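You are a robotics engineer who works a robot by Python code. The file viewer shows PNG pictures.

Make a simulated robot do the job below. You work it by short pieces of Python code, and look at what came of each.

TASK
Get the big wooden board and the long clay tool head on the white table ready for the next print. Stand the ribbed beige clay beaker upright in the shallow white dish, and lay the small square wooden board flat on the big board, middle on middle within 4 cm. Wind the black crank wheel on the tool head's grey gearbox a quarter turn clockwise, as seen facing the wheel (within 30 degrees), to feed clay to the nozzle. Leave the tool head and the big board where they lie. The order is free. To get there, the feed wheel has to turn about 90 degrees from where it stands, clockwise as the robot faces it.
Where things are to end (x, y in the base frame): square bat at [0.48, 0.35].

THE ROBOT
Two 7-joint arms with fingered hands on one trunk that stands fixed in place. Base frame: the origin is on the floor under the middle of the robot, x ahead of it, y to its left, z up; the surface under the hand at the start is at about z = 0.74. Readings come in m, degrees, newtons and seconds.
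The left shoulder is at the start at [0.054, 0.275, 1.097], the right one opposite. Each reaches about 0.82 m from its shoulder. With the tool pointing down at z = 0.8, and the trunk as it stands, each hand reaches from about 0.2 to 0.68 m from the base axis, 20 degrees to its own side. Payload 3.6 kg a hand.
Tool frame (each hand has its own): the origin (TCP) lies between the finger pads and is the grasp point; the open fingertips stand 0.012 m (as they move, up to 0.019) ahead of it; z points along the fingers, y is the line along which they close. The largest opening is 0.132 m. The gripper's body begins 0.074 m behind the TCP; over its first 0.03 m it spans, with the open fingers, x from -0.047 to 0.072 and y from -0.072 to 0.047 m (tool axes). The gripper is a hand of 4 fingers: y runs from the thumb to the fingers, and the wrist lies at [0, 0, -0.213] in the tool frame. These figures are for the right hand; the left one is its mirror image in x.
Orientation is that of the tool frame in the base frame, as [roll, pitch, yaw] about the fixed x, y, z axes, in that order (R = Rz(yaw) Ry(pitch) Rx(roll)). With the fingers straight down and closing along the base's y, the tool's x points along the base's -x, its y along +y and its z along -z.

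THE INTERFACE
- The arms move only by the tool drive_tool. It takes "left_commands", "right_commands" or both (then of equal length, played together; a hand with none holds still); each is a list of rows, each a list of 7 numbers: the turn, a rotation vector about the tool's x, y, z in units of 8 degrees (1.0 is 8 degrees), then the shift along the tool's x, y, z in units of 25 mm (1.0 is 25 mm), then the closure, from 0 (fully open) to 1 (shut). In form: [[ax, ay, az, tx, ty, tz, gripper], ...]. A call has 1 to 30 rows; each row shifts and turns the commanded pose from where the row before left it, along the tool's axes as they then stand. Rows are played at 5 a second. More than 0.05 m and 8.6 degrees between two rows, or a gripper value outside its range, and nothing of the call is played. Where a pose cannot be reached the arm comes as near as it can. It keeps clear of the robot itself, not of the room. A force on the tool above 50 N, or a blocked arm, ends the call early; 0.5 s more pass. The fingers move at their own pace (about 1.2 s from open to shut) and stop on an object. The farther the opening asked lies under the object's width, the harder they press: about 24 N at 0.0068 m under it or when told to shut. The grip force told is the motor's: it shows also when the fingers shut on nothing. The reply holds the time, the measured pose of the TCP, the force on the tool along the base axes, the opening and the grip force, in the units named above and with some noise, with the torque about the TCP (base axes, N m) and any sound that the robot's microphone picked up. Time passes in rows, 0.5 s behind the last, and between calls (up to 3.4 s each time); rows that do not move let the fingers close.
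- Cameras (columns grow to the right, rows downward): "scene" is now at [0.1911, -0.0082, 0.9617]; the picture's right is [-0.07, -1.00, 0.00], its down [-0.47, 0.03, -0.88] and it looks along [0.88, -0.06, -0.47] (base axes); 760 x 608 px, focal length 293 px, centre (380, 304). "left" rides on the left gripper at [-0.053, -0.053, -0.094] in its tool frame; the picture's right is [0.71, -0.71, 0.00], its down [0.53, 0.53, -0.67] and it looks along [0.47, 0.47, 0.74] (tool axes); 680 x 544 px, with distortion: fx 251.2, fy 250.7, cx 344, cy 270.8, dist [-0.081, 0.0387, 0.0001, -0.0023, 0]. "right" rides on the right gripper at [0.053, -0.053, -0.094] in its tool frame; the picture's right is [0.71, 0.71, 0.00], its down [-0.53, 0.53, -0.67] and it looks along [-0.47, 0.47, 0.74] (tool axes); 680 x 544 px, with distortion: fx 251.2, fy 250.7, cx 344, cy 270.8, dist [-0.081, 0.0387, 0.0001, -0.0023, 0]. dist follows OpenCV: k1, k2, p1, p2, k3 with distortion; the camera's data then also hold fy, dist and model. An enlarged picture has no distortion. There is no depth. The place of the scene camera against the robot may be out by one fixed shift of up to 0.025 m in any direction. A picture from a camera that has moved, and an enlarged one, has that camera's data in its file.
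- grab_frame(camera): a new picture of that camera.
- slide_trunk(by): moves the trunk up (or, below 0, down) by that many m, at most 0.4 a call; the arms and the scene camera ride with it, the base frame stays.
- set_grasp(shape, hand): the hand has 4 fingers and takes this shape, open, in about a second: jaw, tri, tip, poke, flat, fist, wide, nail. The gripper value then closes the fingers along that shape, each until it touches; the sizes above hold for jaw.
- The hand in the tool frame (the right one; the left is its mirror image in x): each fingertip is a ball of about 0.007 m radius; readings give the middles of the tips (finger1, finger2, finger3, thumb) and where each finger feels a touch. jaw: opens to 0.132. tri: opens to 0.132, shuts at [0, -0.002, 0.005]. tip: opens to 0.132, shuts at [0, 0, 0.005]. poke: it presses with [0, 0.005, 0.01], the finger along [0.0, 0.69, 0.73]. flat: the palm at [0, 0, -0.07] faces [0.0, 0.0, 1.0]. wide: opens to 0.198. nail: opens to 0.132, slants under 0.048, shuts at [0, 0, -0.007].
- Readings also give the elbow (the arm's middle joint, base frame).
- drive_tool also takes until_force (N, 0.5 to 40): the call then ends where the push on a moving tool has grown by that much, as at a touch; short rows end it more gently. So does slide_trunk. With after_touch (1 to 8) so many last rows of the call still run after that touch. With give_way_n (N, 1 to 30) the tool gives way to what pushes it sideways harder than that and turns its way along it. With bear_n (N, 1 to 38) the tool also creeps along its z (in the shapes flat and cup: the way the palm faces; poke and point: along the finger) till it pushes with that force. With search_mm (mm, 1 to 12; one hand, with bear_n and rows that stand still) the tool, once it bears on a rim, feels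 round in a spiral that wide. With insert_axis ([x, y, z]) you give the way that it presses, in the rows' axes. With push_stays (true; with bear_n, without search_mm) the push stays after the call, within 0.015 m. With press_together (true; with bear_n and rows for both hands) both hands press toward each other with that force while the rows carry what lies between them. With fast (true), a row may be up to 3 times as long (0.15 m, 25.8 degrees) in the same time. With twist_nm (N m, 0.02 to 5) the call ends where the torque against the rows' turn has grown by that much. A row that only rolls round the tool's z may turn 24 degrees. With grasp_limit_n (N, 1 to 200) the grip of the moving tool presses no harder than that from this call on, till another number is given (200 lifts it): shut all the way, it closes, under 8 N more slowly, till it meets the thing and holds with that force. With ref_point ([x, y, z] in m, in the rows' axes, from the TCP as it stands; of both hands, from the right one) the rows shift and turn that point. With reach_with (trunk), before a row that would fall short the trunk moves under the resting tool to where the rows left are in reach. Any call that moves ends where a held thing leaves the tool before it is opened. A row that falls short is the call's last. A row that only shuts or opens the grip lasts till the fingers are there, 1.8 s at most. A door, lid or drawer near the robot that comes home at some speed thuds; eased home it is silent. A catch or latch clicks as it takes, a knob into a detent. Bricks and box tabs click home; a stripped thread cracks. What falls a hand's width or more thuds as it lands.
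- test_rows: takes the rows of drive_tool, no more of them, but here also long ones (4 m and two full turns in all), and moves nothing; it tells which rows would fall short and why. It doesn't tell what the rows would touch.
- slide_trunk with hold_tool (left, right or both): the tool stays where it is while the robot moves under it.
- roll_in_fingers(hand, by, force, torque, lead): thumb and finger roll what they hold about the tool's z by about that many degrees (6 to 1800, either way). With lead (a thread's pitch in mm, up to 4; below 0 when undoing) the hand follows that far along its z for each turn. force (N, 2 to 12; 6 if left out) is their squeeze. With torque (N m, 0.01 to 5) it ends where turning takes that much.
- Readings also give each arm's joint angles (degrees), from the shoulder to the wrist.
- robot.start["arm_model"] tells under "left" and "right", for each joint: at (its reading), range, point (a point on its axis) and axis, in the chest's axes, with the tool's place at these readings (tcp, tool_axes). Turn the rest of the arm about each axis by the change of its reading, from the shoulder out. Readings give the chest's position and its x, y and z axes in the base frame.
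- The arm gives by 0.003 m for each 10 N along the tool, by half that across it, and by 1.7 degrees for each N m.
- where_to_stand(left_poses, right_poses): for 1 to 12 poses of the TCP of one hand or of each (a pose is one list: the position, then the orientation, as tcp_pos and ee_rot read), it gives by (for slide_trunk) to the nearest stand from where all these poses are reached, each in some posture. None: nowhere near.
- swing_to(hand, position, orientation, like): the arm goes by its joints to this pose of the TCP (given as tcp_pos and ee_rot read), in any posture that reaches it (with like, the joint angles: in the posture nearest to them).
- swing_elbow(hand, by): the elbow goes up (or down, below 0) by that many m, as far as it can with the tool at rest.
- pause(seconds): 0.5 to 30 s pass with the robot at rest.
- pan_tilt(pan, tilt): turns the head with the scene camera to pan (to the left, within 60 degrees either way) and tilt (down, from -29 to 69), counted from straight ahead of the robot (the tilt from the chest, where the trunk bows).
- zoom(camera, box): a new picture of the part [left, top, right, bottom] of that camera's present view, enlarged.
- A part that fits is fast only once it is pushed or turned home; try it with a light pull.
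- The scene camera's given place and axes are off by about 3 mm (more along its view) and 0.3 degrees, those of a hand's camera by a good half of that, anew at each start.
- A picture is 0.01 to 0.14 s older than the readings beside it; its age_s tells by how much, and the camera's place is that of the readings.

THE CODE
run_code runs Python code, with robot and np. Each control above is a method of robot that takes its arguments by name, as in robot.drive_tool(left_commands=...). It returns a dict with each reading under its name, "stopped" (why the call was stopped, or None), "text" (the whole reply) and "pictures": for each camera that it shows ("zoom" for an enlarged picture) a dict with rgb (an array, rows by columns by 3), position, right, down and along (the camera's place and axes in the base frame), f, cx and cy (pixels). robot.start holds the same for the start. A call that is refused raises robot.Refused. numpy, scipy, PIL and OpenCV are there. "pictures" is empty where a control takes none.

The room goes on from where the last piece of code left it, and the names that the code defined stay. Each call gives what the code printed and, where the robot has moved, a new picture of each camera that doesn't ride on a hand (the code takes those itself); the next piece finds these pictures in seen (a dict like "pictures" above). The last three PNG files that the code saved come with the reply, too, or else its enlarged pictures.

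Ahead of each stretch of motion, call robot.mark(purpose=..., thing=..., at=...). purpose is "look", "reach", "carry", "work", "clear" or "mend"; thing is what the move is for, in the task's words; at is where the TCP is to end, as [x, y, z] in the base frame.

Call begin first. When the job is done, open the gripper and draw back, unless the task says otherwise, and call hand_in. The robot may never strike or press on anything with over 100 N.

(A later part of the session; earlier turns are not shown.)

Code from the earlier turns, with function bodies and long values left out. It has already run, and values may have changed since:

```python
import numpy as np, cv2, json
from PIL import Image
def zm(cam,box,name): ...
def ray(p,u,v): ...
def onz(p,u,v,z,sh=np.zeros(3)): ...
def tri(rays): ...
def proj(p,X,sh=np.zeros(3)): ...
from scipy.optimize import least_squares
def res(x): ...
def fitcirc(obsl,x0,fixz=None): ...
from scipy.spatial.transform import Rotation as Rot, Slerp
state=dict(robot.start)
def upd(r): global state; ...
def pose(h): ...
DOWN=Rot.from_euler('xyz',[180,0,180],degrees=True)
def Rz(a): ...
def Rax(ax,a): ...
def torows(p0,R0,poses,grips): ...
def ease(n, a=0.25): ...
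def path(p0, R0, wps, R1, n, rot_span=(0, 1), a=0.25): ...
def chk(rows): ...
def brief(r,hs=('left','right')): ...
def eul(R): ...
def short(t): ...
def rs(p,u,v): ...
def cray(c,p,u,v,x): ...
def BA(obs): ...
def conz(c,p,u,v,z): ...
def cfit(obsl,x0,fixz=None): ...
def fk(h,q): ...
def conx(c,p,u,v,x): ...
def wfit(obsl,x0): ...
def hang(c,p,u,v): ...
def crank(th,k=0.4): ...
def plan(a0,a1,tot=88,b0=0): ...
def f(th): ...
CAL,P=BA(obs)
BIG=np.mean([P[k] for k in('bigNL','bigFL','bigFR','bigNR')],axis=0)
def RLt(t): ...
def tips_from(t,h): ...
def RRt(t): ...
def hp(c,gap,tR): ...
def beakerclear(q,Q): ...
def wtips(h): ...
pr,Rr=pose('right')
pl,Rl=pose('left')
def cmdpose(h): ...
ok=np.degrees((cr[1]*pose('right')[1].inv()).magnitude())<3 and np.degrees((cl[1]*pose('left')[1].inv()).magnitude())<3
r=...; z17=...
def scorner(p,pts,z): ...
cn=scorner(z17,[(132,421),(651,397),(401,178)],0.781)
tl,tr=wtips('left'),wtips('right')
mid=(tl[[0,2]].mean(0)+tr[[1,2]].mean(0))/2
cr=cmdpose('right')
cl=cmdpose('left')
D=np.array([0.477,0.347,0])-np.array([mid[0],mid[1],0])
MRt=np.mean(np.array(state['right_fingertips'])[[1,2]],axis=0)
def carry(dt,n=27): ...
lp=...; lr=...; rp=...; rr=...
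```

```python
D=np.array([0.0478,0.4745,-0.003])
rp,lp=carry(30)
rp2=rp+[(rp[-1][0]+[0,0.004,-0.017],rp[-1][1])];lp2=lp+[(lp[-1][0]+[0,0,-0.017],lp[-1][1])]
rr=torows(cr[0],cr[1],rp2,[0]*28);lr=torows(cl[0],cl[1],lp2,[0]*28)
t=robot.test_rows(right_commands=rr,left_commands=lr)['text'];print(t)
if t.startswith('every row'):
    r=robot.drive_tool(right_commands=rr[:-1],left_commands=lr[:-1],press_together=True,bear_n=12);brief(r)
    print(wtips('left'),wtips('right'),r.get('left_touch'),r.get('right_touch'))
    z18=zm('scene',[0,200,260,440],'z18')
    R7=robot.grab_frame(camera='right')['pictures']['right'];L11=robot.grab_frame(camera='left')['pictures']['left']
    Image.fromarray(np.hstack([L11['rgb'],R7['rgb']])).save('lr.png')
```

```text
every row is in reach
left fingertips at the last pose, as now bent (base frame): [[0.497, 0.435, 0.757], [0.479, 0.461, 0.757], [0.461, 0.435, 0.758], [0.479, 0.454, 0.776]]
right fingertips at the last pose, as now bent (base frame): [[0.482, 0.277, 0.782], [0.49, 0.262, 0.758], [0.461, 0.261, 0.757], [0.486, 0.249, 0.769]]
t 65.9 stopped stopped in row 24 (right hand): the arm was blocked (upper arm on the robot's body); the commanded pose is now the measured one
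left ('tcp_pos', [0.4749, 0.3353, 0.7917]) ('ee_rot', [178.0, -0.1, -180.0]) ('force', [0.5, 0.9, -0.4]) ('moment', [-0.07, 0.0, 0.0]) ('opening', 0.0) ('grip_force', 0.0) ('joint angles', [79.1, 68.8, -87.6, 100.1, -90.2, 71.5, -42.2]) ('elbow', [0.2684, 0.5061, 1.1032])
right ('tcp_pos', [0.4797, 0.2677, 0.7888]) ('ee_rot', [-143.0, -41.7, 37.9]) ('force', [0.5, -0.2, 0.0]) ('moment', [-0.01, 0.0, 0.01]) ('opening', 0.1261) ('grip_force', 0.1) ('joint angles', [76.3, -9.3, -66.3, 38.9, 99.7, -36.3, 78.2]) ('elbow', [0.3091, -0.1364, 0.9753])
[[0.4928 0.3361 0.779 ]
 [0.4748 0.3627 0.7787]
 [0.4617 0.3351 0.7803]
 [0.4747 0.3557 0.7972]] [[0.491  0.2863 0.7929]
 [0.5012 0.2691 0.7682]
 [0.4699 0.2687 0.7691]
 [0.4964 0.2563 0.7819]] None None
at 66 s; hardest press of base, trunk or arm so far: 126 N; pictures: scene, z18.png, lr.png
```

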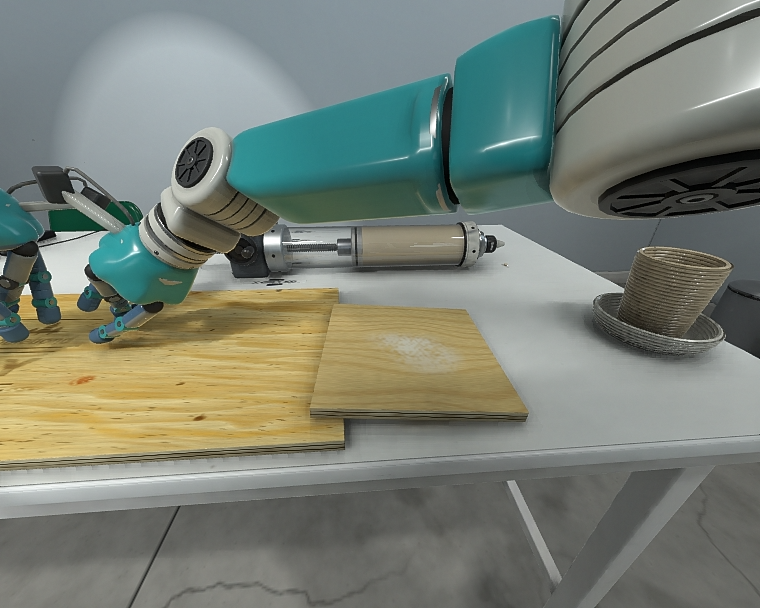

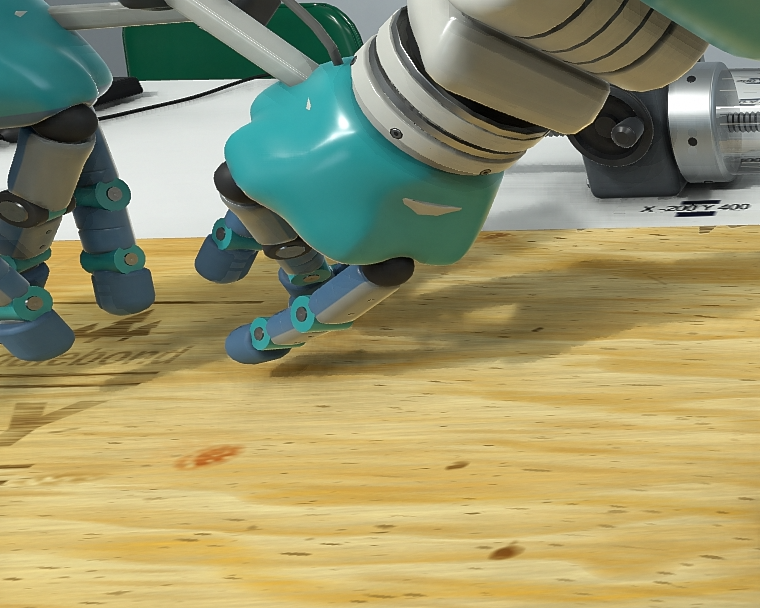

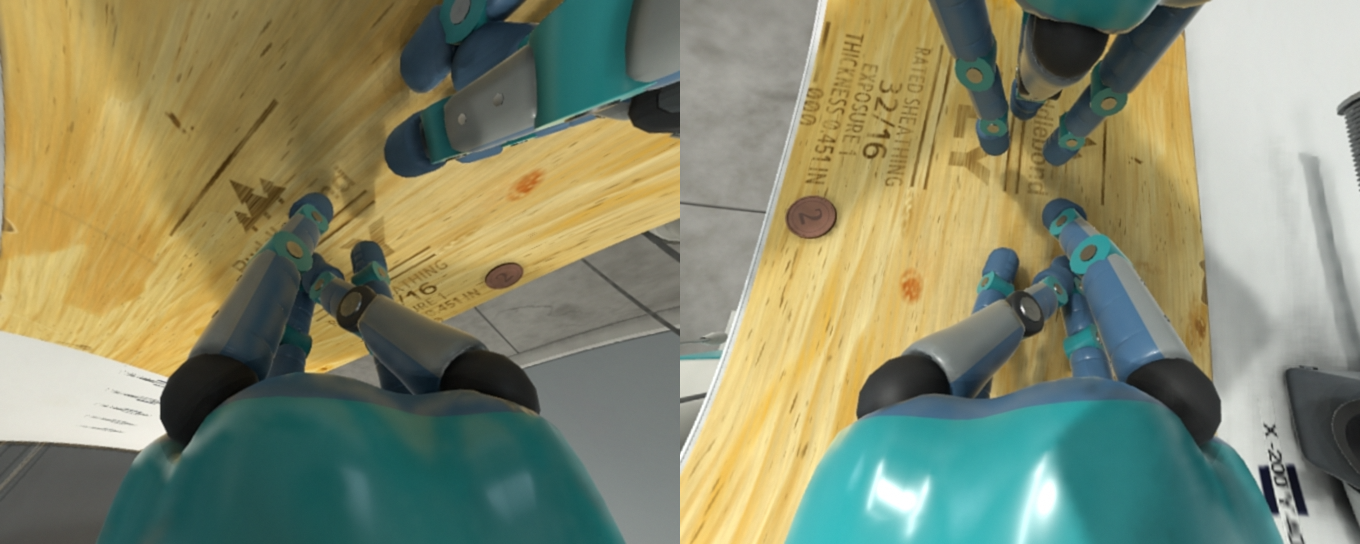

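```python
print(r['text'])
z19=zm('scene',[290,280,550,488],'z19')
z20=zm('scene',[560,190,760,370],'z20')
print('coin',conz('r',R7,811-680,217,0.753),conz('l',L11,504,276,0.753))
```

```text
time_s: 65.9
left_tcp_pos: [0.4749, 0.3353, 0.7917]
left_ee_rot: [178.0, -0.1, -180.0]
left_force: [0.5, 0.9, -0.4]
left_moment: [-0.07, 0.0, 0.0]
left_opening: 0.0
left_grip_force: 0.0
left_shape: flat
left_fingertips: [[-0.0179, 0.0004, 0.0127], [0.0001, 0.0269, 0.0139], [0.0132, -0.0006, 0.0114], [0.0002, 0.0206, -0.0048]]
left_joint angles: [79.1, 68.8, -87.6, 100.1, -90.2, 71.5, -42.2]
left_elbow: [0.2684, 0.5061, 1.1032]
right_tcp_pos: [0.4797, 0.2677, 0.7888]
right_ee_rot: [-143.0, -41.7, 37.9]
right_force: [0.5, -0.2, 0.0]
right_moment: [-0.01, 0.0, 0.01]
right_opening: 0.1261
right_grip_force: 0.1
right_shape: flat
right_fingertips: [[0.0179, 0.0001, 0.013], [-0.0004, 0.0261, 0.0145], [-0.0184, 0.0006, 0.0121], [0.0, 0.021, -0.0042]]
right_joint angles: [76.3, -9.3, -66.3, 38.9, 99.7, -36.3, 78.2]
right_elbow: [0.3091, -0.1364, 0.9753]
left joints allow a turn about the tool's z of: [130.0, -210.0]
right joints allow a turn about the tool's z of: [100.0, -120.0]
the right upper arm leant on something, up to 126 N
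trunk travel left (down, up): [-0.351, 0.325]
chest position: [0.0137, 0.0008, 1.074]
chest axes: [[0.998, 0.0, -0.0629], [0.0, 1.0, -0.0001], [0.0629, 0.0001, 0.998]]
head pan, tilt: [-4.2, 27.8]
hardest press of base, trunk or arm so far: 126 N
stops so far: 1
stopped in row 24 (right hand): the arm was blocked (upper arm on the robot's body); the commanded pose is now the measured one
coin [0.3554 0.2903 0.753 ] [0.3535 0.2876 0.753 ]
at 66 s; hardest press of base, trunk or arm so far: 126 N; pictures: z19.png, z20.png
```

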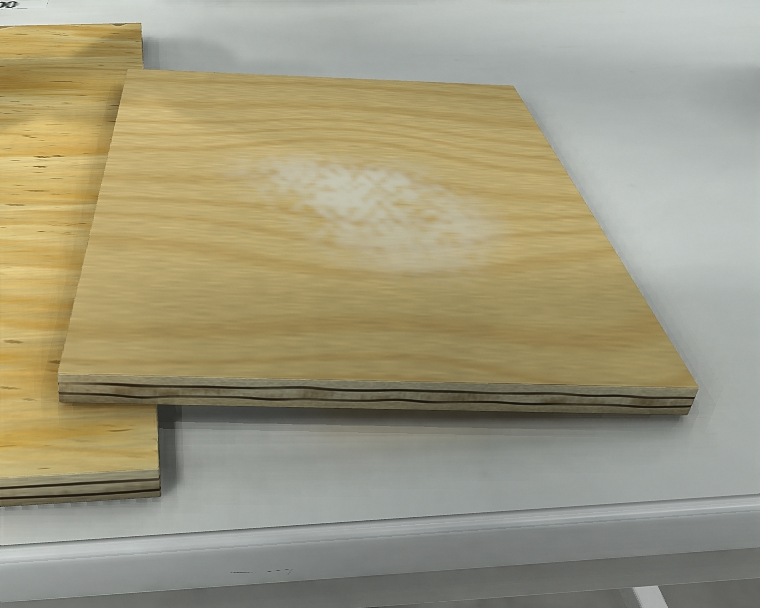

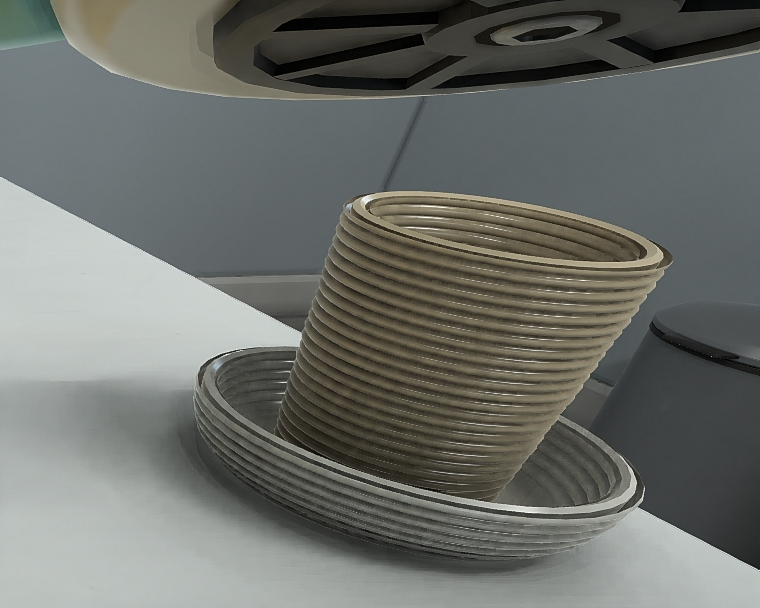

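```python
def fitboard(obsl,x0):
    loc=np.array([[-.09,.09,0],[-.09,-.09,0],[.09,-.09,0],[.09,.09,0]])
    def res(x):
        Q=Rot.from_euler('xyz',x[3:],degrees=True);o_=[]
        for c,p,i,u,v in obsl:
            o,d=cray(c,p,u,v,CAL);X=x[:3]+Q.apply(loc[i]);o_+=list(np.cross(X-o,d))
        return np.array(o_)
    s=least_squares(res,x0);return s.x,np.abs(s.fun).max()
xb,e=fitboard([('s',z19,0,58,375),('s',z19,1,698,386),('s',z19,2,514,85),('s',z19,3,128,70)],[0.43,-0.06,0.76,4,0,0]);print(xb,e)
print('big corners',conz('s',z19,159,470,0.751),conz('s',z19,141,23,0.751),P['bigNR'],P['bigFR'])
pr,Rr=pose('right');pl,Rl=pose('left')
RPK=RRt(12)
rp=path(pr,Rr,[pr+[-0.005,-0.06,0.02],[0.45,-0.05,0.91],[0.43,-0.25,0.98],[0.42,-0.40,1.0]],RPK,22,(0.1,0.9),a=0.22)
print('beaker clear',min(beakerclear(*x) for x in rp))
RD=Rax([1,0,0],5)*DOWN
TM=np.array([0,0.009,0.0131])
cp=np.array([xb[0],xb[1]+0.008,xb[2]+0.007])
q=cp-RD.apply(TM)
lp=[(pl,Rl)]*3+path(pl,Rl,[[0.46,0.15,0.82],q+[0,0.015,0.03],q+[0,0,0.012]],RD,19,a=0.25)
print('gap',[round(float(a[0][1]-b[0][1]),3) for a,b in zip(lp,rp)])
rr=torows(pr,Rr,rp,[0]*22);lr=torows(pl,Rl,lp,[0]*22)
print(chk(rr),chk(lr),robot.test_rows(right_commands=rr,left_commands=lr)['text'])
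print(cmdpose('left'),cmdpose('right'))
```

```text
[ 0.4414 -0.0636  0.7568  3.4611  0.5093 -2.2355] 0.00018439121677320258
big corners [0.3327 0.0021 0.751 ] [0.609  0.0215 0.751 ] [0.3333 0.0023 0.7507] [0.6084 0.0222 0.7508]
beaker clear 0.11180038336097842
gap [0.073, 0.085, 0.105, 0.129, 0.156, 0.179, 0.196, 0.206, 0.216, 0.225, 0.235, 0.245, 0.253, 0.26, 0.268, 0.277, 0.288, 0.301, 0.313, 0.323, 0.331, 0.334]
(np.float64(3.0), np.float64(0.0413), 22) (np.float64(0.2), np.float64(0.0312), 22) every row is in reach
left fingertips at the last pose, as now bent (base frame): [[0.459, -0.066, 0.774], [0.441, -0.04, 0.775], [0.428, -0.066, 0.775], [0.441, -0.048, 0.793]]
right fingertips at the last pose, as now bent (base frame): [[0.431, -0.383, 0.991], [0.441, -0.412, 0.984], [0.409, -0.411, 0.985], [0.436, -0.413, 1.003]]
(array([0.4741, 0.3334, 0.7906]), Rotation.from_matrix(array([[-1.    , -0.0005,  0.002 ],
                            [-0.0004,  0.9994,  0.0356],
                            [-0.002 ,  0.0356, -0.9994]])), array([1.    , 0.9997, 0.9997])) (array([0.48  , 0.2679, 0.7895]), Rotation.from_matrix(array([[ 0.5894,  0.8062,  0.0509],
                            [ 0.4579, -0.3853,  0.8012],
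                            [ 0.6655, -0.4489, -0.5963]])), array([0.9998, 0.9999, 1.0001]))
at 66 s; hardest press of base, trunk or arm so far: 126 N; pictures: scene
```

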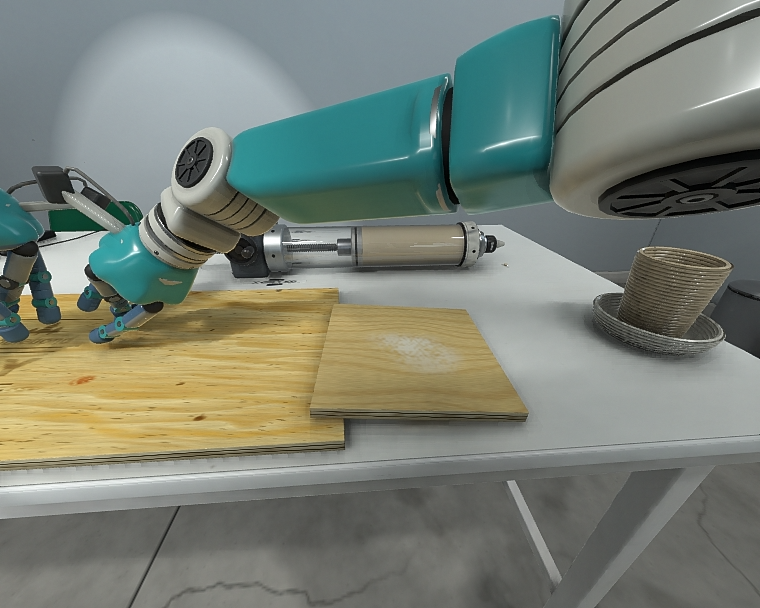

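```python
robot.mark(purpose='mend',thing='small square wooden board',at=[float(a) for a in q])
r=robot.drive_tool(right_commands=rr,left_commands=lr);brief(r)
print([l for l in r['text'].split('\n') if any(w in l for w in('leant','hardest','stops','sound'))])
print(r['left_fingertips']);print(wtips('left'),q)
```

```text
t 70.7 stopped None
left ('tcp_pos', [0.4419, -0.0675, 0.7868]) ('ee_rot', [174.9, 0.1, 180.0]) ('force', [-0.5, -0.3, -0.1]) ('moment', [-0.02, -0.01, -0.03]) ('opening', 0.0) ('grip_force', 0.1) ('joint angles', [93.8, 5.1, -86.5, 64.8, -88.8, 81.6, -12.1]) ('elbow', [0.3525, 0.1812, 1.0653])
right ('tcp_pos', [0.4183, -0.399, 0.9999]) ('ee_rot', [-175.2, -11.4, 53.5]) ('force', [1.0, 0.2, -0.3]) ('moment', [-0.01, 0.01, 0.0]) ('opening', 0.1261) ('grip_force', 0.0) ('joint angles', [82.2, 96.0, -65.1, 106.1, 115.8, -86.8, 66.9]) ('elbow', [0.1473, -0.5634, 1.1729])
['the right upper arm leant on something, up to 37 N', 'hardest press of base, trunk or arm so far: 126 N', 'stops so far: 1']
[[-0.0179, 0.0004, 0.0127], [0.0001, 0.0269, 0.0139], [0.0132, -0.0006, 0.0114], [0.0002, 0.0206, -0.0048]]
[[ 0.4598 -0.066   0.7742]
 [ 0.4418 -0.0395  0.7753]
 [ 0.4287 -0.0671  0.7754]
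 [ 0.4417 -0.0474  0.7934]] [ 0.4414 -0.0657  0.7761]
at 71 s; hardest press of base, trunk or arm so far: 126 N; pictures: scene
```

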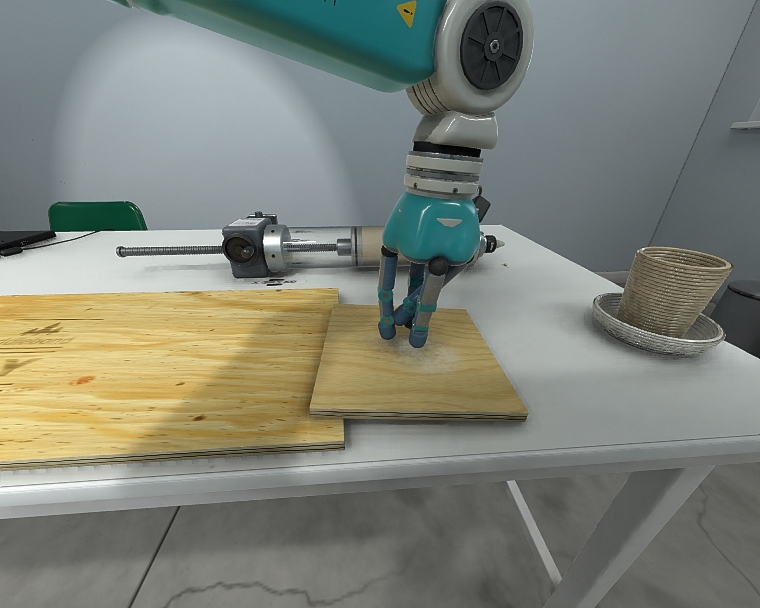

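```python
pl,Rl=pose('left')
lp=[(pl+[0,0,-d],Rl) for d in (0.004,0.008,0.011,0.013,0.015,0.017)]
r=robot.drive_tool(left_commands=torows(pl,Rl,lp,[0]*6),until_force=3);brief(r,('left',));print(wtips('left'),r.get('left_touch'))
if r['stopped'] and 'force on the tool changed' in r['stopped']:
    pl,Rl=pose('left')
    lp=[(pl,Rl)]*2+[(pl+s*np.array([0.006,0.05,0.0028]),Rl) for s in ease(7,0.3)]
    robot.mark(purpose='carry',thing='small square wooden board',at=[0.477,0.346,0.783])
    r=robot.drive_tool(left_commands=torows(pl,Rl,lp,[0]*len(lp)),bear_n=7);brief(r,('left',));print(wtips('left'),r.get('left_touch'))
    z21=zm('scene',[220,270,500,494],'z21')
```

```text
t 72.1 stopped stopped in row 5 (left hand): the force on the tool changed by as much as was asked; the commanded pose now lies on the row's line, as far along as the tool got
left ('tcp_pos', [0.4405, -0.0676, 0.7776]) ('ee_rot', [174.6, 0.4, -180.0]) ('force', [0.6, 0.8, 3.1]) ('moment', [0.09, -0.03, -0.02]) ('opening', 0.0) ('grip_force', 0.1) ('joint angles', [92.9, 4.6, -87.2, 64.4, -89.5, 80.8, -12.1]) ('elbow', [0.3515, 0.1802, 1.062])
[[ 0.4598 -0.0658  0.7643]
 [ 0.4407 -0.0417  0.7668]
 [ 0.4274 -0.0671  0.7661]
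 [ 0.4412 -0.0482  0.7829]] [None, [0.0006, 0.0278, 0.0146], None, None]
t 74.3 stopped None
left ('tcp_pos', [0.4447, -0.0195, 0.7805]) ('ee_rot', [174.7, 0.2, 180.0]) ('force', [0.7, -2.6, 6.0]) ('moment', [0.09, -0.03, -0.02]) ('opening', 0.126) ('grip_force', 0.1) ('joint angles', [91.6, 14.0, -88.0, 75.1, -90.3, 79.8, -10.8]) ('elbow', [0.3619, 0.2275, 1.0693])
[[ 0.4631 -0.0178  0.7684]
 [ 0.4447  0.0041  0.768 ]
 [ 0.4315 -0.019   0.769 ]
 [ 0.4448 -0.0049  0.7831]] None
at 74 s; hardest press of base, trunk or arm so far: 126 N; pictures: scene, z21.png
```

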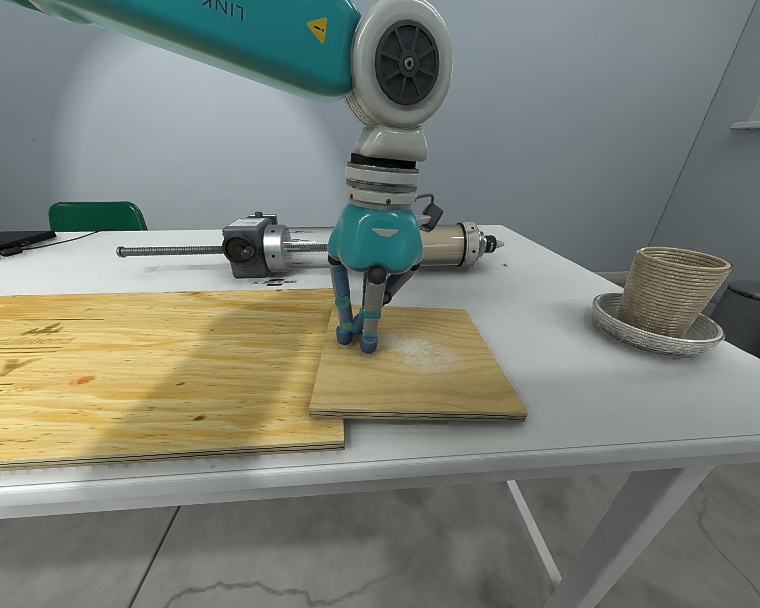

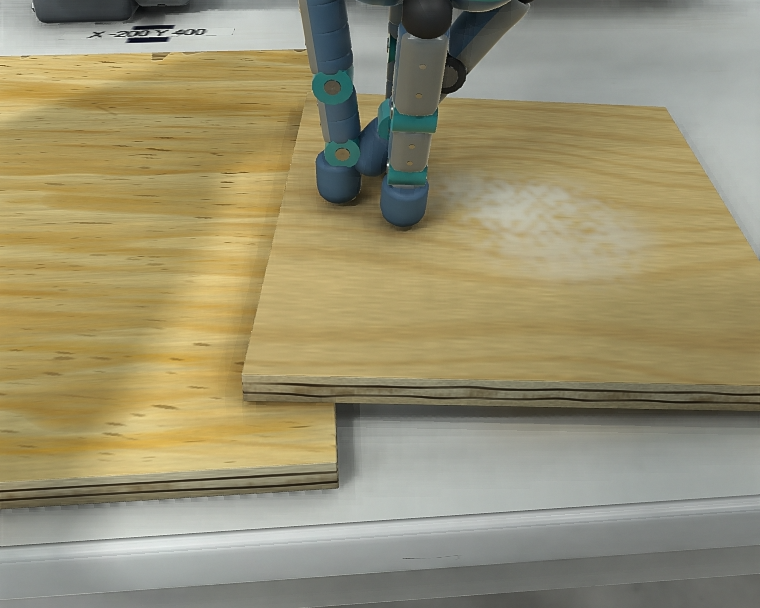

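```python
xb,e=fitboard([('s',z21,0,243,376),('s',z21,2,667,107),('s',z21,3,305,94),('s',seen['scene'],1,527,413)],xb);print(xb,e)
rj=0.055;GJ=1-2*(rj-0.007)/0.132
MJ=np.array([-rj/2,rj/2,0.005])
def RJ(t): return Rax([1,0,0],t)*Rz(-135)*DOWN
def rpose(M,t): Q=RJ(t);return np.array(M)-Q.apply(MJ),Q
q,Q=rpose([0.438,-0.172,0.75],45)
print('tips',[q+Q.apply(v) for v in ([rj,0,.005],[0,rj,.005],[-rj,0,.005],[0,-rj,.005])],'beaker',beakerclear(q,Q))
def pushpose(y,t1,xe=0.477):
    x=np.interp(y,[-0.14,0.12],[0.438,xe]);z=np.interp(y,[-0.165,-0.12,-0.08,-0.03],[0.7495,0.751,0.7525,0.7615])
    return rpose([x,y,z],np.interp(y,[-0.02,0.22],[45,t1]))
pr,Rr=pose('right');pl,Rl=pose('left')
s0=rpose([0.438,-0.172,0.7495+0.012],45)
rp=path(pr,Rr,[[0.43,-0.24,0.92],s0[0]+[0,-0.003,0.05],s0[0]],s0[1],10,(0,0.9),a=0)
lp=path(pl,Rl,[pl+[0,0.02,0.05],[0.44,0.25,0.93],[0.42,0.50,1.0]],DOWN,20,a=0)
for t1 in (58,62,66,70):
  for yend in (0.25,0.27,0.29,0.31):
    rp2=rp+[pushpose(y,t1) for y in np.linspace(-0.15,yend,20)]
    t=robot.test_rows(right_commands=torows(pr,Rr,rp2,[GJ]*30),left_commands=torows(pl,Rl,lp+[lp[-1]]*10,[0]*30))['text'].split('fingertips')[0][:120]
    print(t1,yend,t.replace('\n',' '))
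    if not t.startswith('every'): break
```

```text
[ 0.441  -0.0629  0.7564  3.4881  0.4332 -2.2146] 0.0010107556392190964
tips [array([ 0.4769, -0.117 ,  0.805 ]), array([ 0.4769, -0.172 ,  0.75  ]), array([ 0.3991, -0.172 ,  0.75  ]), array([ 0.3991, -0.117 ,  0.805 ])] beaker 0.025201112096257985
58 0.25 right hand would fall short: row 30 (row 30: the arm would meet the robot's body; short by 0.004 m and 0.0 degrees; the 
62 0.25 every row is in reach left 
62 0.27 right hand would fall short: row 30 (row 30: the arm would meet the robot's body; short by 0.02 m and 0.0 degrees; the l
66 0.25 every row is in reach left 
66 0.27 right hand would fall short: row 30 (row 30: the arm would meet the robot's body; short by 0.017 m and 0.0 degrees; the 
70 0.25 every row is in reach left 
70 0.27 right hand would fall short: row 30 (row 30: the arm would meet the robot's body; short by 0.017 m and 0.0 degrees; the
at 74 s; hardest press of base, trunk or arm so far: 126 N; pictures: scene
```

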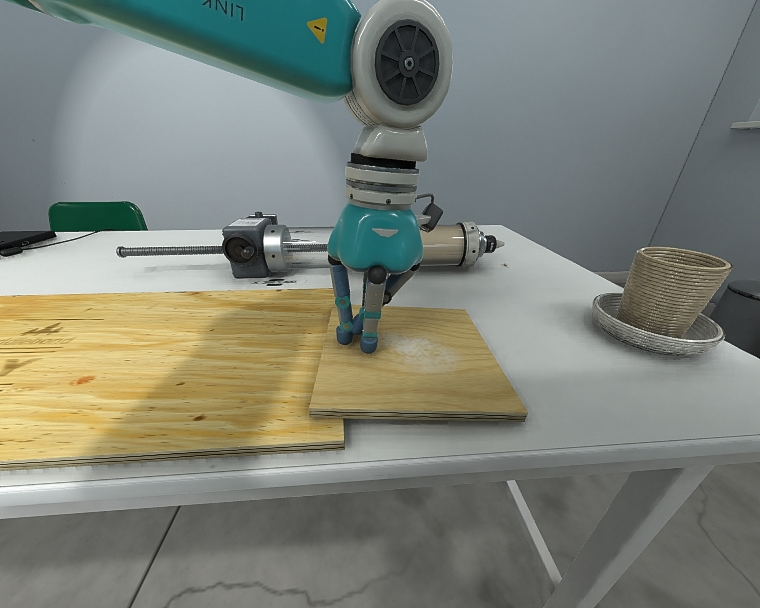

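```python
s0=rpose([0.438,-0.171,0.7495+0.010],45)
robot.mark(purpose='reach',thing='small square wooden board',at=[float(a) for a in s0[0]])
r=robot.set_grasp(shape='jaw',hand='right');upd(r)
pr,Rr=pose('right');pl,Rl=pose('left')
n=18
rp=path(pr,Rr,[[0.43,-0.24,0.93],s0[0]+[0,-0.003,0.05],s0[0]],s0[1],n-2,(0,0.9),a=0.3);rp=[(pr,Rr)]*2+rp
lp=path(pl,Rl,[pl+[0,0.015,0.04],[0.44,0.22,0.92],[0.42,0.48,0.98]],DOWN,n,a=0.2)
print('beaker',min(beakerclear(*x) for x in rp),'gap',min(np.linalg.norm(a[0]-b[0]) for a,b in zip(lp,rp)))
rr=torows(pr,Rr,rp,list(np.minimum(np.linspace(0,2*GJ,n),GJ)));lr=torows(pl,Rl,lp,[0]*n)
t=robot.test_rows(right_commands=rr,left_commands=lr)['text'];print(chk(rr),chk(lr),t)
if t.startswith('every row'):
    r=robot.drive_tool(right_commands=rr,left_commands=lr);brief(r)
    print([l for l in r['text'].split('\n') if any(w in l for w in('leant','hardest','stops','sound'))])
    print(r['right_fingertips']);print(wtips('right'))
    z22=zm('scene',[400,240,660,448],'z22')
    R8=robot.grab_frame(camera='right')['pictures']['right'];Image.fromarray(R8['rgb']).save('r8.png')
```

```text
beaker 0.034420106571989836 gap 0.4310979574973243
(np.float64(3.4), np.float64(0.0349), 18) (np.float64(0.4), np.float64(0.0426), 18) every row is in reach
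left fingertips at the last pose, as now bent (base frame): [[0.44, 0.483, 0.961], [0.422, 0.506, 0.96], [0.409, 0.483, 0.962], [0.422, 0.498, 0.975]]
right fingertips at the last pose, as now bent (base frame): [[0.488, -0.107, 0.822], [0.488, -0.178, 0.751], [0.388, -0.178, 0.751], [0.39, -0.108, 0.819]]
t 79.3 stopped None
left ('tcp_pos', [0.4211, 0.4822, 0.9734]) ('ee_rot', [-179.7, 0.1, 179.9]) ('force', [-1.0, 0.1, -0.3]) ('moment', [-0.02, 0.03, 0.04]) ('opening', 0.126) ('grip_force', 0.0) ('joint angles', [83.4, 96.7, -73.3, 99.8, -74.4, 90.6, -68.0]) ('elbow', [0.1424, 0.5681, 1.1767])
right ('tcp_pos', [0.4385, -0.1455, 0.7896]) ('ee_rot', [-144.7, -29.8, 35.4]) ('force', [0.5, 0.0, 0.5]) ('moment', [-0.02, -0.02, -0.03]) ('opening', 0.0949) ('grip_force', 0.1) ('joint angles', [58.8, 62.4, -71.2, 104.3, 112.5, -42.4, 79.2]) ('elbow', [0.2571, -0.5043, 1.0235])
['hardest press of base, trunk or arm so far: 126 N', 'stops so far: 1']
[[0.0538, 0.0005, 0.0053], [0.0001, 0.0551, 0.0049], [-0.0554, -0.001, 0.0057], [-0.0008, -0.0548, 0.0048]]
[[ 0.4769 -0.115   0.8123]
 [ 0.4775 -0.1695  0.7585]
 [ 0.3986 -0.1688  0.7585]
 [ 0.3992 -0.1152  0.8133]]
at 79 s; hardest press of base, trunk or arm so far: 126 N; pictures: scene, z22.png, r8.png
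```

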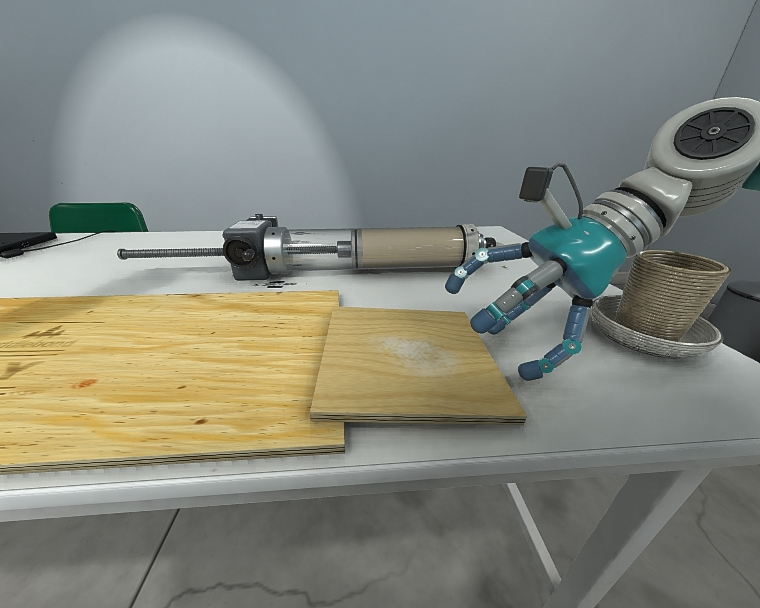

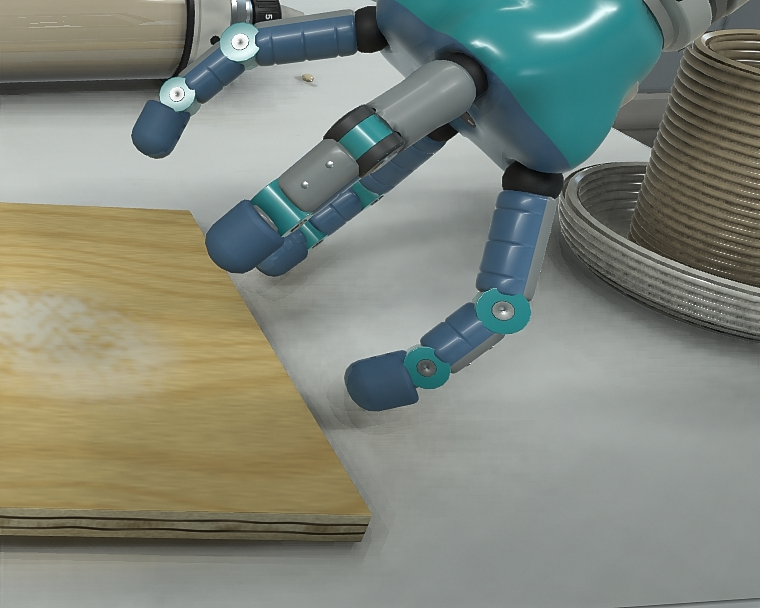

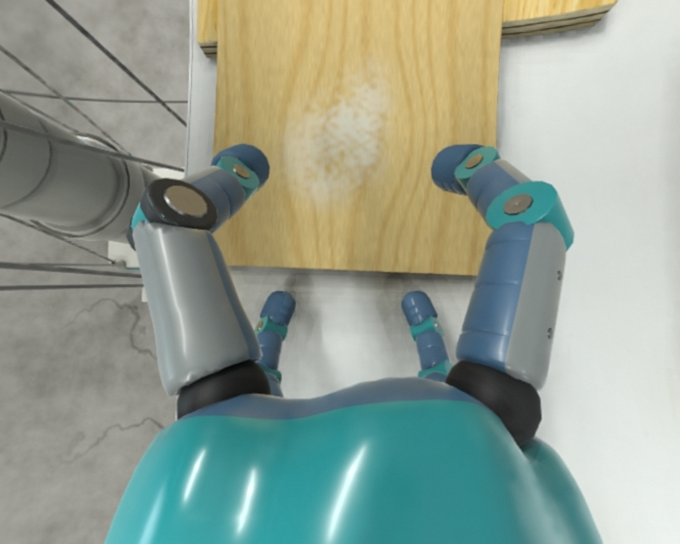

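```python
p,R=pose('right')
def intool(u,v,off=0.0):
    o,d=cray('s',z22,u,v,CAL);o=R.inv().apply(o-p);d=R.inv().apply(d)
    return o+d*(off-o[1])/d[1]
J=[intool(532,180),intool(503,310,-0.008),intool(427,368,-0.007),intool(370,382)];print(J)
for t_ in (45,55,60,66):
    Q=RJ(t_);print(t_,[round(float((Q.apply([j[0],0,j[2]])-Q.apply([J[3][0],0,J[3][2]]))[2]),4) for j in J])
print(conz('r',R8,232,266,0.752),conz('r',R8,476,276,0.752))
for t1 in (52,55,58,61):
  for yend in (0.23,0.24,0.25,0.26):
    rp2=[pushpose(y,t1,0.479) for y in np.linspace(-0.16,yend,30)]
    t=robot.test_rows(right_commands=torows(p,R,rp2,[GJ]*30))['text'].split('fingertips')[0][:140]
    print(t1,yend,t.replace('\n',' '))
    if not t.startswith('every'): break
```

```text
[array([-0.0385,  0.    , -0.0761]), array([-0.0638, -0.008 , -0.0422]), array([-0.0653, -0.007 , -0.0137]), array([-0.0597,  0.    ,  0.0031])]
45 [0.0666, 0.03, 0.0091, 0.0]
55 [0.0577, 0.0236, 0.0064, 0.0]
60 [0.0526, 0.0202, 0.005, 0.0]
66 [0.0459, 0.0158, 0.0032, 0.0]
[ 0.3623 -0.1468  0.752 ] [ 0.5179 -0.1525  0.752 ]
52 0.23 every row is in reach right 
52 0.24 right hand would fall short: row 30 (row 30: the arm would meet the robot's body; short by 0.003 m and 0.0 degrees; the last pose is in reac
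55 0.23 every row is in reach right 
55 0.24 every row is in reach right 
55 0.25 right hand would fall short: row 30 (row 30: the arm would meet the robot's body; short by 0.007 m and 0.0 degrees; the last pose is in reac
58 0.23 every row is in reach right 
58 0.24 every row is in reach right 
58 0.25 right hand would fall short: row 30 (row 30: the arm would meet the robot's body; short by 0.003 m and 0.0 degrees; the last pose is in reac
61 0.23 every row is in reach right 
61 0.24 every row is in reach right 
61 0.25 every row is in reach right 
61 0.26 right hand would fall short: row 30 (row 30: the arm would meet the robot's body; short by 0.009 m and 0.0 degrees; the last pose is in reac
at 79 s; hardest press of base, trunk or arm so far: 126 N; pictures: scene
```

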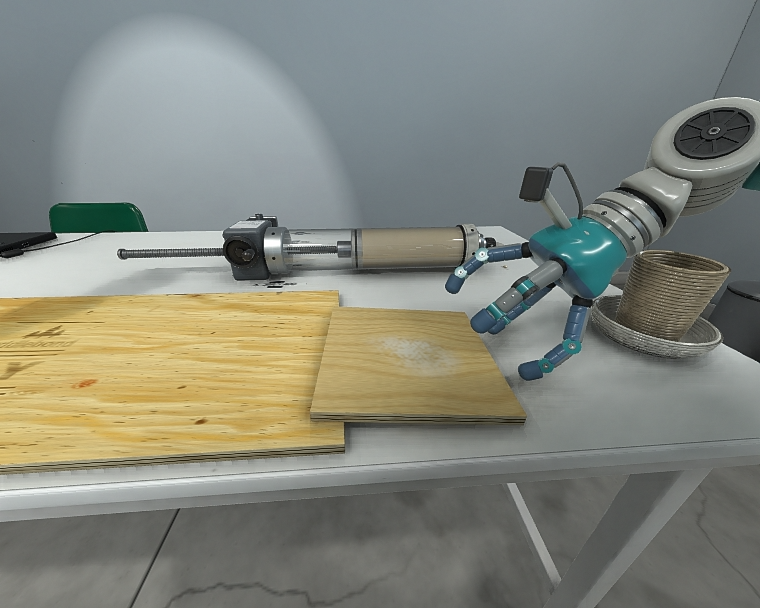

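```python
cr=cmdpose('right');print(cr[0],eul(cr[1]),pose('right')[0])
T1=63;XE=0.479
rp=[rpose([0.438,-0.1695,0.7545],45),rpose([0.438,-0.167,0.7505],45)]+[pushpose(-0.167+s*(0.167-0.028),T1,XE) for s in ease(17,0.2)]
rr=torows(cr[0],cr[1],rp,[GJ]*len(rp));print(chk(rr))
t=robot.test_rows(right_commands=rr)['text'];print(short(t))
if t.startswith('every row'):
    robot.mark(purpose='carry',thing='small square wooden board',at=[float(a) for a in pushpose(0.237,T1,XE)[0]])
    r=robot.drive_tool(right_commands=rr);brief(r,('right',))
    print([l for l in r['text'].split('\n') if any(w in l for w in('leant','hardest','stops','sound'))])
    print(wtips('right'),r.get('right_touch'))
    z23=zm('scene',[140,260,440,500],'z23')
    R9=robot.grab_frame(camera='right')['pictures']['right'];Image.fromarray(R9['rgb']).save('r9.png')
```

```text
[ 0.4382 -0.1469  0.7904] [-144.73334542808243, -30.0081972865337, 35.21817508647887] [ 0.4385 -0.1455  0.7896]
(np.float64(0.0), np.float64(0.0105), 19)
every row is in reach
t 83.6 stopped None
right ('tcp_pos', [0.4562, -0.0031, 0.7929]) ('ee_rot', [-144.7, -29.8, 35.4]) ('force', [0.2, -0.9, -0.1]) ('moment', [-0.02, -0.01, -0.02]) ('opening', 0.095) ('grip_force', 0.1) ('joint angles', [71.4, 42.1, -79.2, 96.2, 101.2, -36.8, 99.7]) ('elbow', [0.3286, -0.4059, 1.018])
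['hardest press of base, trunk or arm so far: 126 N', 'stops so far: 1']
[[ 0.4946  0.0274  0.8156]
 [ 0.4952 -0.0271  0.7618]
 [ 0.4163 -0.0264  0.7618]
 [ 0.4169  0.0272  0.8166]] [None, [0.0034, 0.0523, 0.0087], None, None]
at 84 s; hardest press of base, trunk or arm so far: 126 N; pictures: scene, z23.png, r9.png
```

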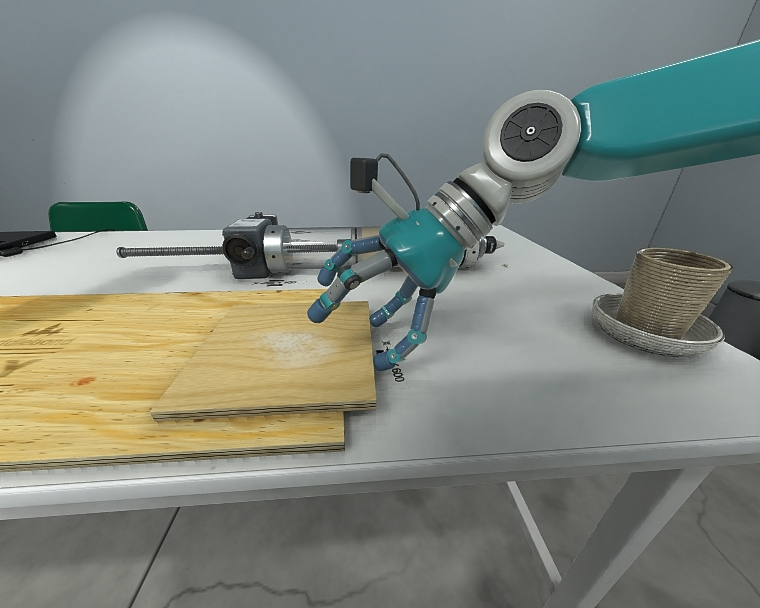

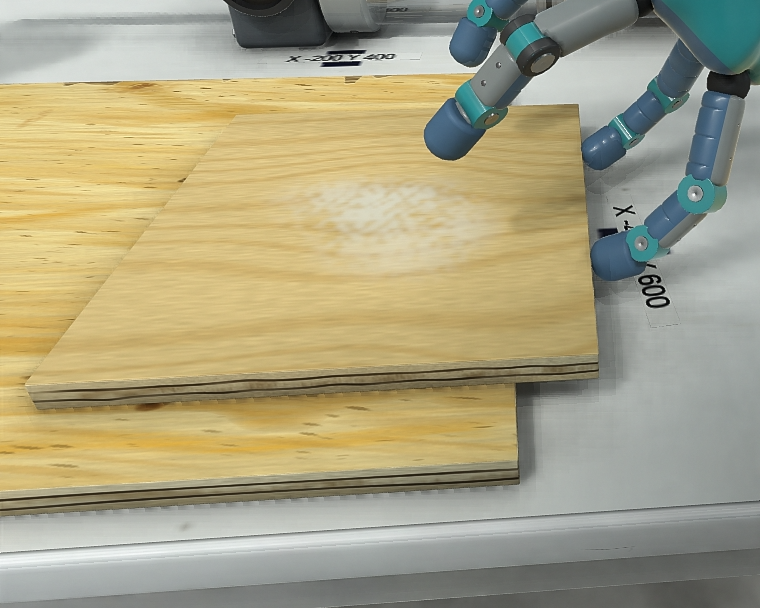

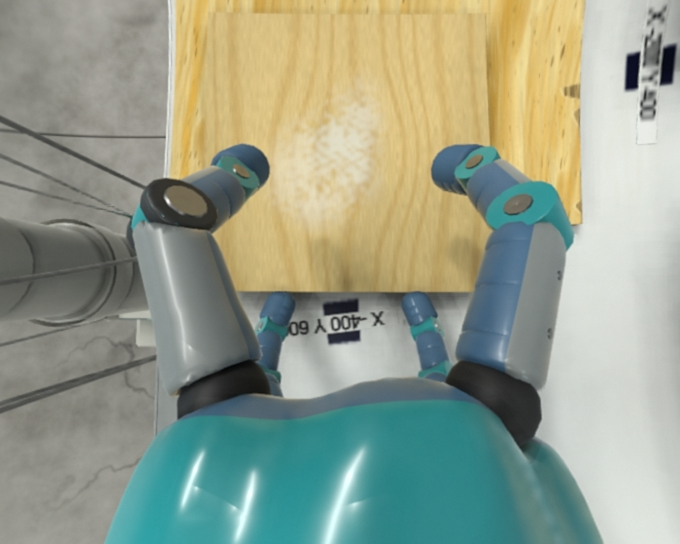

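```python
xb,e=fitboard([('s',z23,0,26,387),('s',z23,1,598,354),('s',z23,2,579,105),('s',z23,3,236,115)],[0.455,0.07,0.763,0,0,0]);print(xb,e)
print('big corner',conz('s',z23,518,461,0.751))
tr=wtips('right');M=tr[[1,2]].mean(0);off=xb[:2]-M[:2];print('offset',off)
cr=cmdpose('right')
XE=0.478-off[0];YE=0.237
def pp2(y):
    x=np.interp(y,[-0.028,0.10],[pushpose(-0.028,T1,0.479)[0][0]+RJ(45).apply(MJ)[0],XE])
    return rpose([x,y,0.7615],np.interp(y,[-0.02,0.21],[45,T1]))
n=26
tt=(np.arange(n)+0.5)/n;v=np.maximum(np.minimum(1,np.minimum(tt/0.15,(1-tt)/0.35)),0.12);ss=np.cumsum(v)/v.sum()
rp=[pp2(-0.028+s*(YE+0.028)) for s in ss]
rr=torows(cr[0],cr[1],rp,[GJ]*n);print(chk(rr),XE,rr[0])
t=robot.test_rows(right_commands=rr)['text'];print(short(t))
t2=robot.test_rows(right_commands=torows(cr[0],cr[1],rp+[pp2(YE+0.012)],[GJ]*(n+1)))['text'];print(short(t2))
if t.startswith('every row') and t2.startswith('every row') and abs(off[0])<0.012:
    r=robot.drive_tool(right_commands=rr);brief(r,('right',))
    print([l for l in r['text'].split('\n') if any(w in l for w in('leant','hardest','stops','sound'))])
    print(wtips('right'),r.get('right_touch'))
    R10=robot.grab_frame(camera='right')['pictures']['right'];L12=robot.grab_frame(camera='left')['pictures']['left']
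    Image.fromarray(np.hstack([L12['rgb'],R10['rgb']])).save('lr.png')
```

```text
[0.4523 0.0662 0.7616 0.1031 0.0763 0.0857] 0.00036886468352900943
big corner [0.3327 0.0021 0.751 ]
offset [-0.0035  0.093 ]
(np.float64(1.1), np.float64(0.0132), 26) 0.4814617585544905 [-0.0008873861718828368, -0.002469967570298329, -1.0584985431471294e-11, 0.04124877546254472, -0.03727803091257712, 0.04906597110003137, 0.2727272727272727]
every row is in reach
every row is in reach
t 89.2 stopped None
right ('tcp_pos', [0.4803, 0.2496, 0.7978]) ('ee_rot', [-126.0, -38.8, 24.5]) ('force', [-0.4, -0.3, -0.3]) ('moment', [-0.03, 0.03, 0.03]) ('opening', 0.0959) ('grip_force', 0.1) ('joint angles', [70.4, -4.6, -62.8, 44.2, 110.6, -35.2, 73.0]) ('elbow', [0.3139, -0.1701, 0.9498])
['hardest press of base, trunk or arm so far: 126 N', 'stops so far: 1']
[[0.5188 0.2715 0.8288]
 [0.5192 0.2361 0.7609]
 [0.4408 0.2374 0.7609]
 [0.4411 0.2714 0.8297]] [None, None, [-0.058, -0.0038, 0.0134], None]
at 89 s; hardest press of base, trunk or arm so far: 126 N; pictures: scene, lr.png
```

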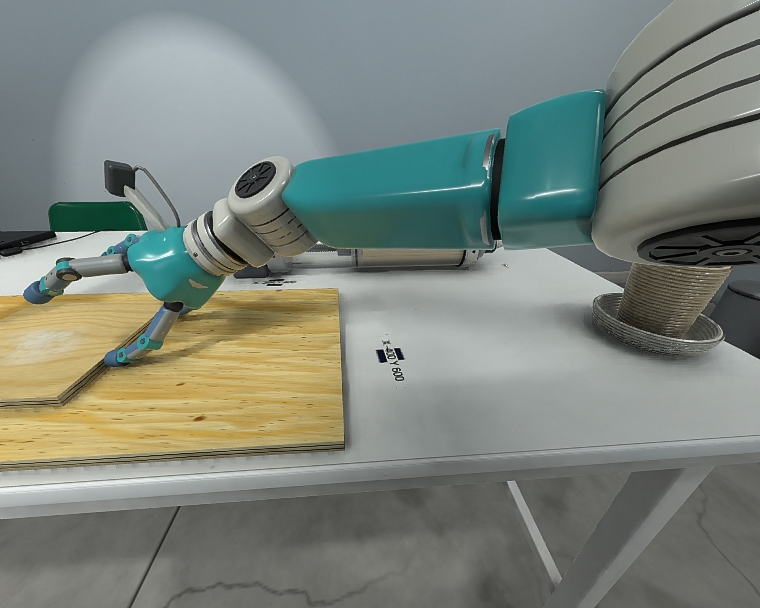

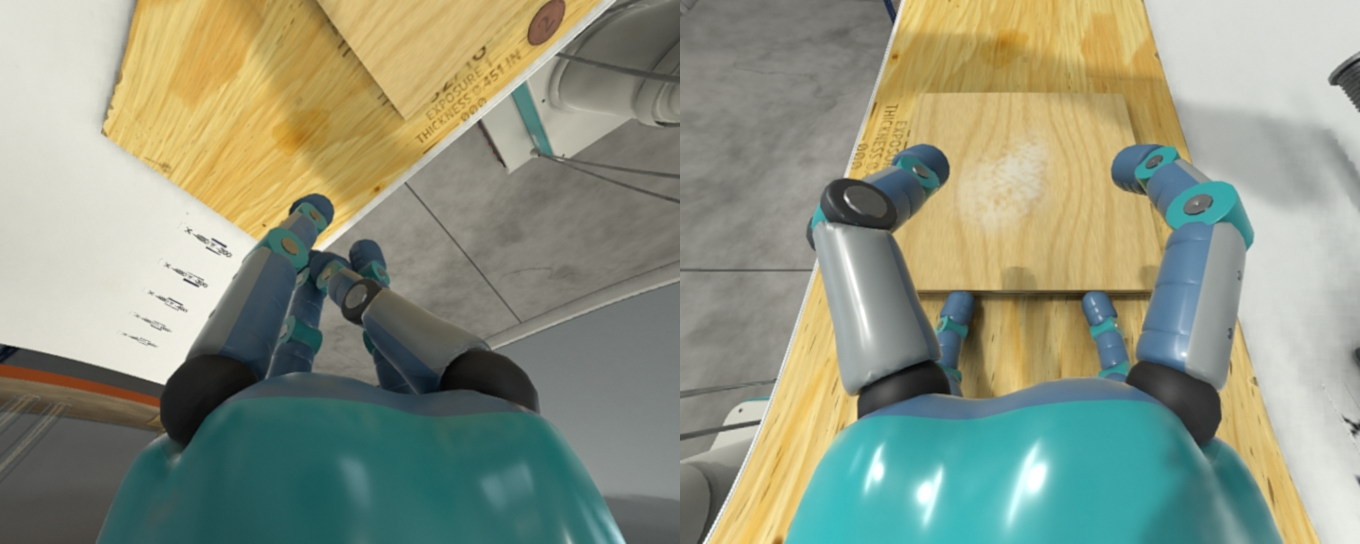

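```python
a=conz('r',R10,919-680,93,0.763);b=conz('r',R10,1123-680,94,0.763);c_=conz('l',L12,405,119,0.763);d_=conz('s',seen['scene'],60,399,0.762)
e1_=conz('r',R10,925-680,290,0.763);e2_=conz('r',R10,1150-680,289,0.763)
print(a,b,c_,d_,e1_,e2_)
cen=np.array([(a[0]+b[0])/2,((a[1]+b[1])/2+(e1_[1]+e2_[1])/2)/2]);print('small board middle',cen,'off goal',np.linalg.norm(cen-[0.48,0.35]),'off measured middle',np.linalg.norm(cen-BIG[:2]))
print('big FL',conz('l',L12,101,133,0.751),P['bigFL'],'coin',conz('l',L12,546,22,0.753))
```

```text
[0.3836 0.429  0.763 ] [0.5663 0.4291 0.763 ] [0.3863 0.4226 0.763 ] [0.3813 0.2387 0.762 ] [0.4176 0.246  0.763 ] [0.5549 0.2468 0.763 ]
small board middle [0.475  0.3377] off goal 0.013269168856622049 off measured middle 0.008012215996049175
big FL [0.6209 0.6769 0.751 ] [0.6194 0.6767 0.7508] coin [0.3549 0.2878 0.753 ]
at 89 s; hardest press of base, trunk or arm so far: 126 N; pictures: none, as the robot has not moved
```

```python
cr=cmdpose('right');pr,Rr=cr[0],cr[1]
PK=np.array([0.43,-0.25,1.0])
n=20
rp=path(pr,Rr,[pr+[-0.002,-0.04,0.008],[0.455,0.02,0.89],PK],RJ(15),n,(0.12,1),a=0.25)
rr=torows(pr,Rr,rp,[GJ]*5+list(np.linspace(GJ,0,n-5)));print(chk(rr),min(beakerclear(*x) for x in rp))
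t=robot.test_rows(right_commands=rr)['text'];print(short(t))
if t.startswith('every row'):
    robot.mark(purpose='clear',thing='small square wooden board',at=[float(a) for a in PK])
    r=robot.drive_tool(right_commands=rr);brief(r,('right',))
    print([l for l in r['text'].split('\n') if any(w in l for w in('leant','hardest','stops','sound'))])
    r=robot.set_grasp(shape='jaw',hand='left');brief(r,('left',))
    zA=zm('scene',[205,205,295,285],'zA')
    zB=zm('scene',[560,190,760,370],'zB')
    R11=robot.grab_frame(camera='right')['pictures']['right'];L13=robot.grab_frame(camera='left')['pictures']['left']
    Image.fromarray(np.hstack([L13['rgb'],R11['rgb']])).save('lr.png')
```

```text
(np.float64(3.6), np.float64(0.0363), 20) 0.14036209008514028
every row is in reach
t 93.7 stopped None
right ('tcp_pos', [0.4298, -0.2506, 0.9986]) ('ee_rot', [-169.0, -10.4, 43.8]) ('force', [0.6, 0.4, -0.3]) ('moment', [0.01, 0.01, -0.01]) ('opening', 0.131) ('grip_force', 0.0) ('joint angles', [94.4, 78.3, -73.0, 109.7, 116.9, -81.2, 97.2]) ('elbow', [0.2334, -0.5173, 1.182])
['hardest press of base, trunk or arm so far: 126 N', 'stops so far: 1']
t 94.6 stopped None
left ('tcp_pos', [0.4213, 0.4824, 0.9734]) ('ee_rot', [-179.8, 0.1, 179.8]) ('force', [-0.5, -0.1, 0.1]) ('moment', [0.02, -0.04, 0.01]) ('opening', 0.1308) ('grip_force', 0.0) ('joint angles', [86.6, 96.9, -76.7, 99.7, -73.9, 90.3, -68.3]) ('elbow', [0.1424, 0.5637, 1.1785])
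at 95 s; hardest press of base, trunk or arm so far: 126 N; pictures: scene, zA.png, zB.png, lr.png
```

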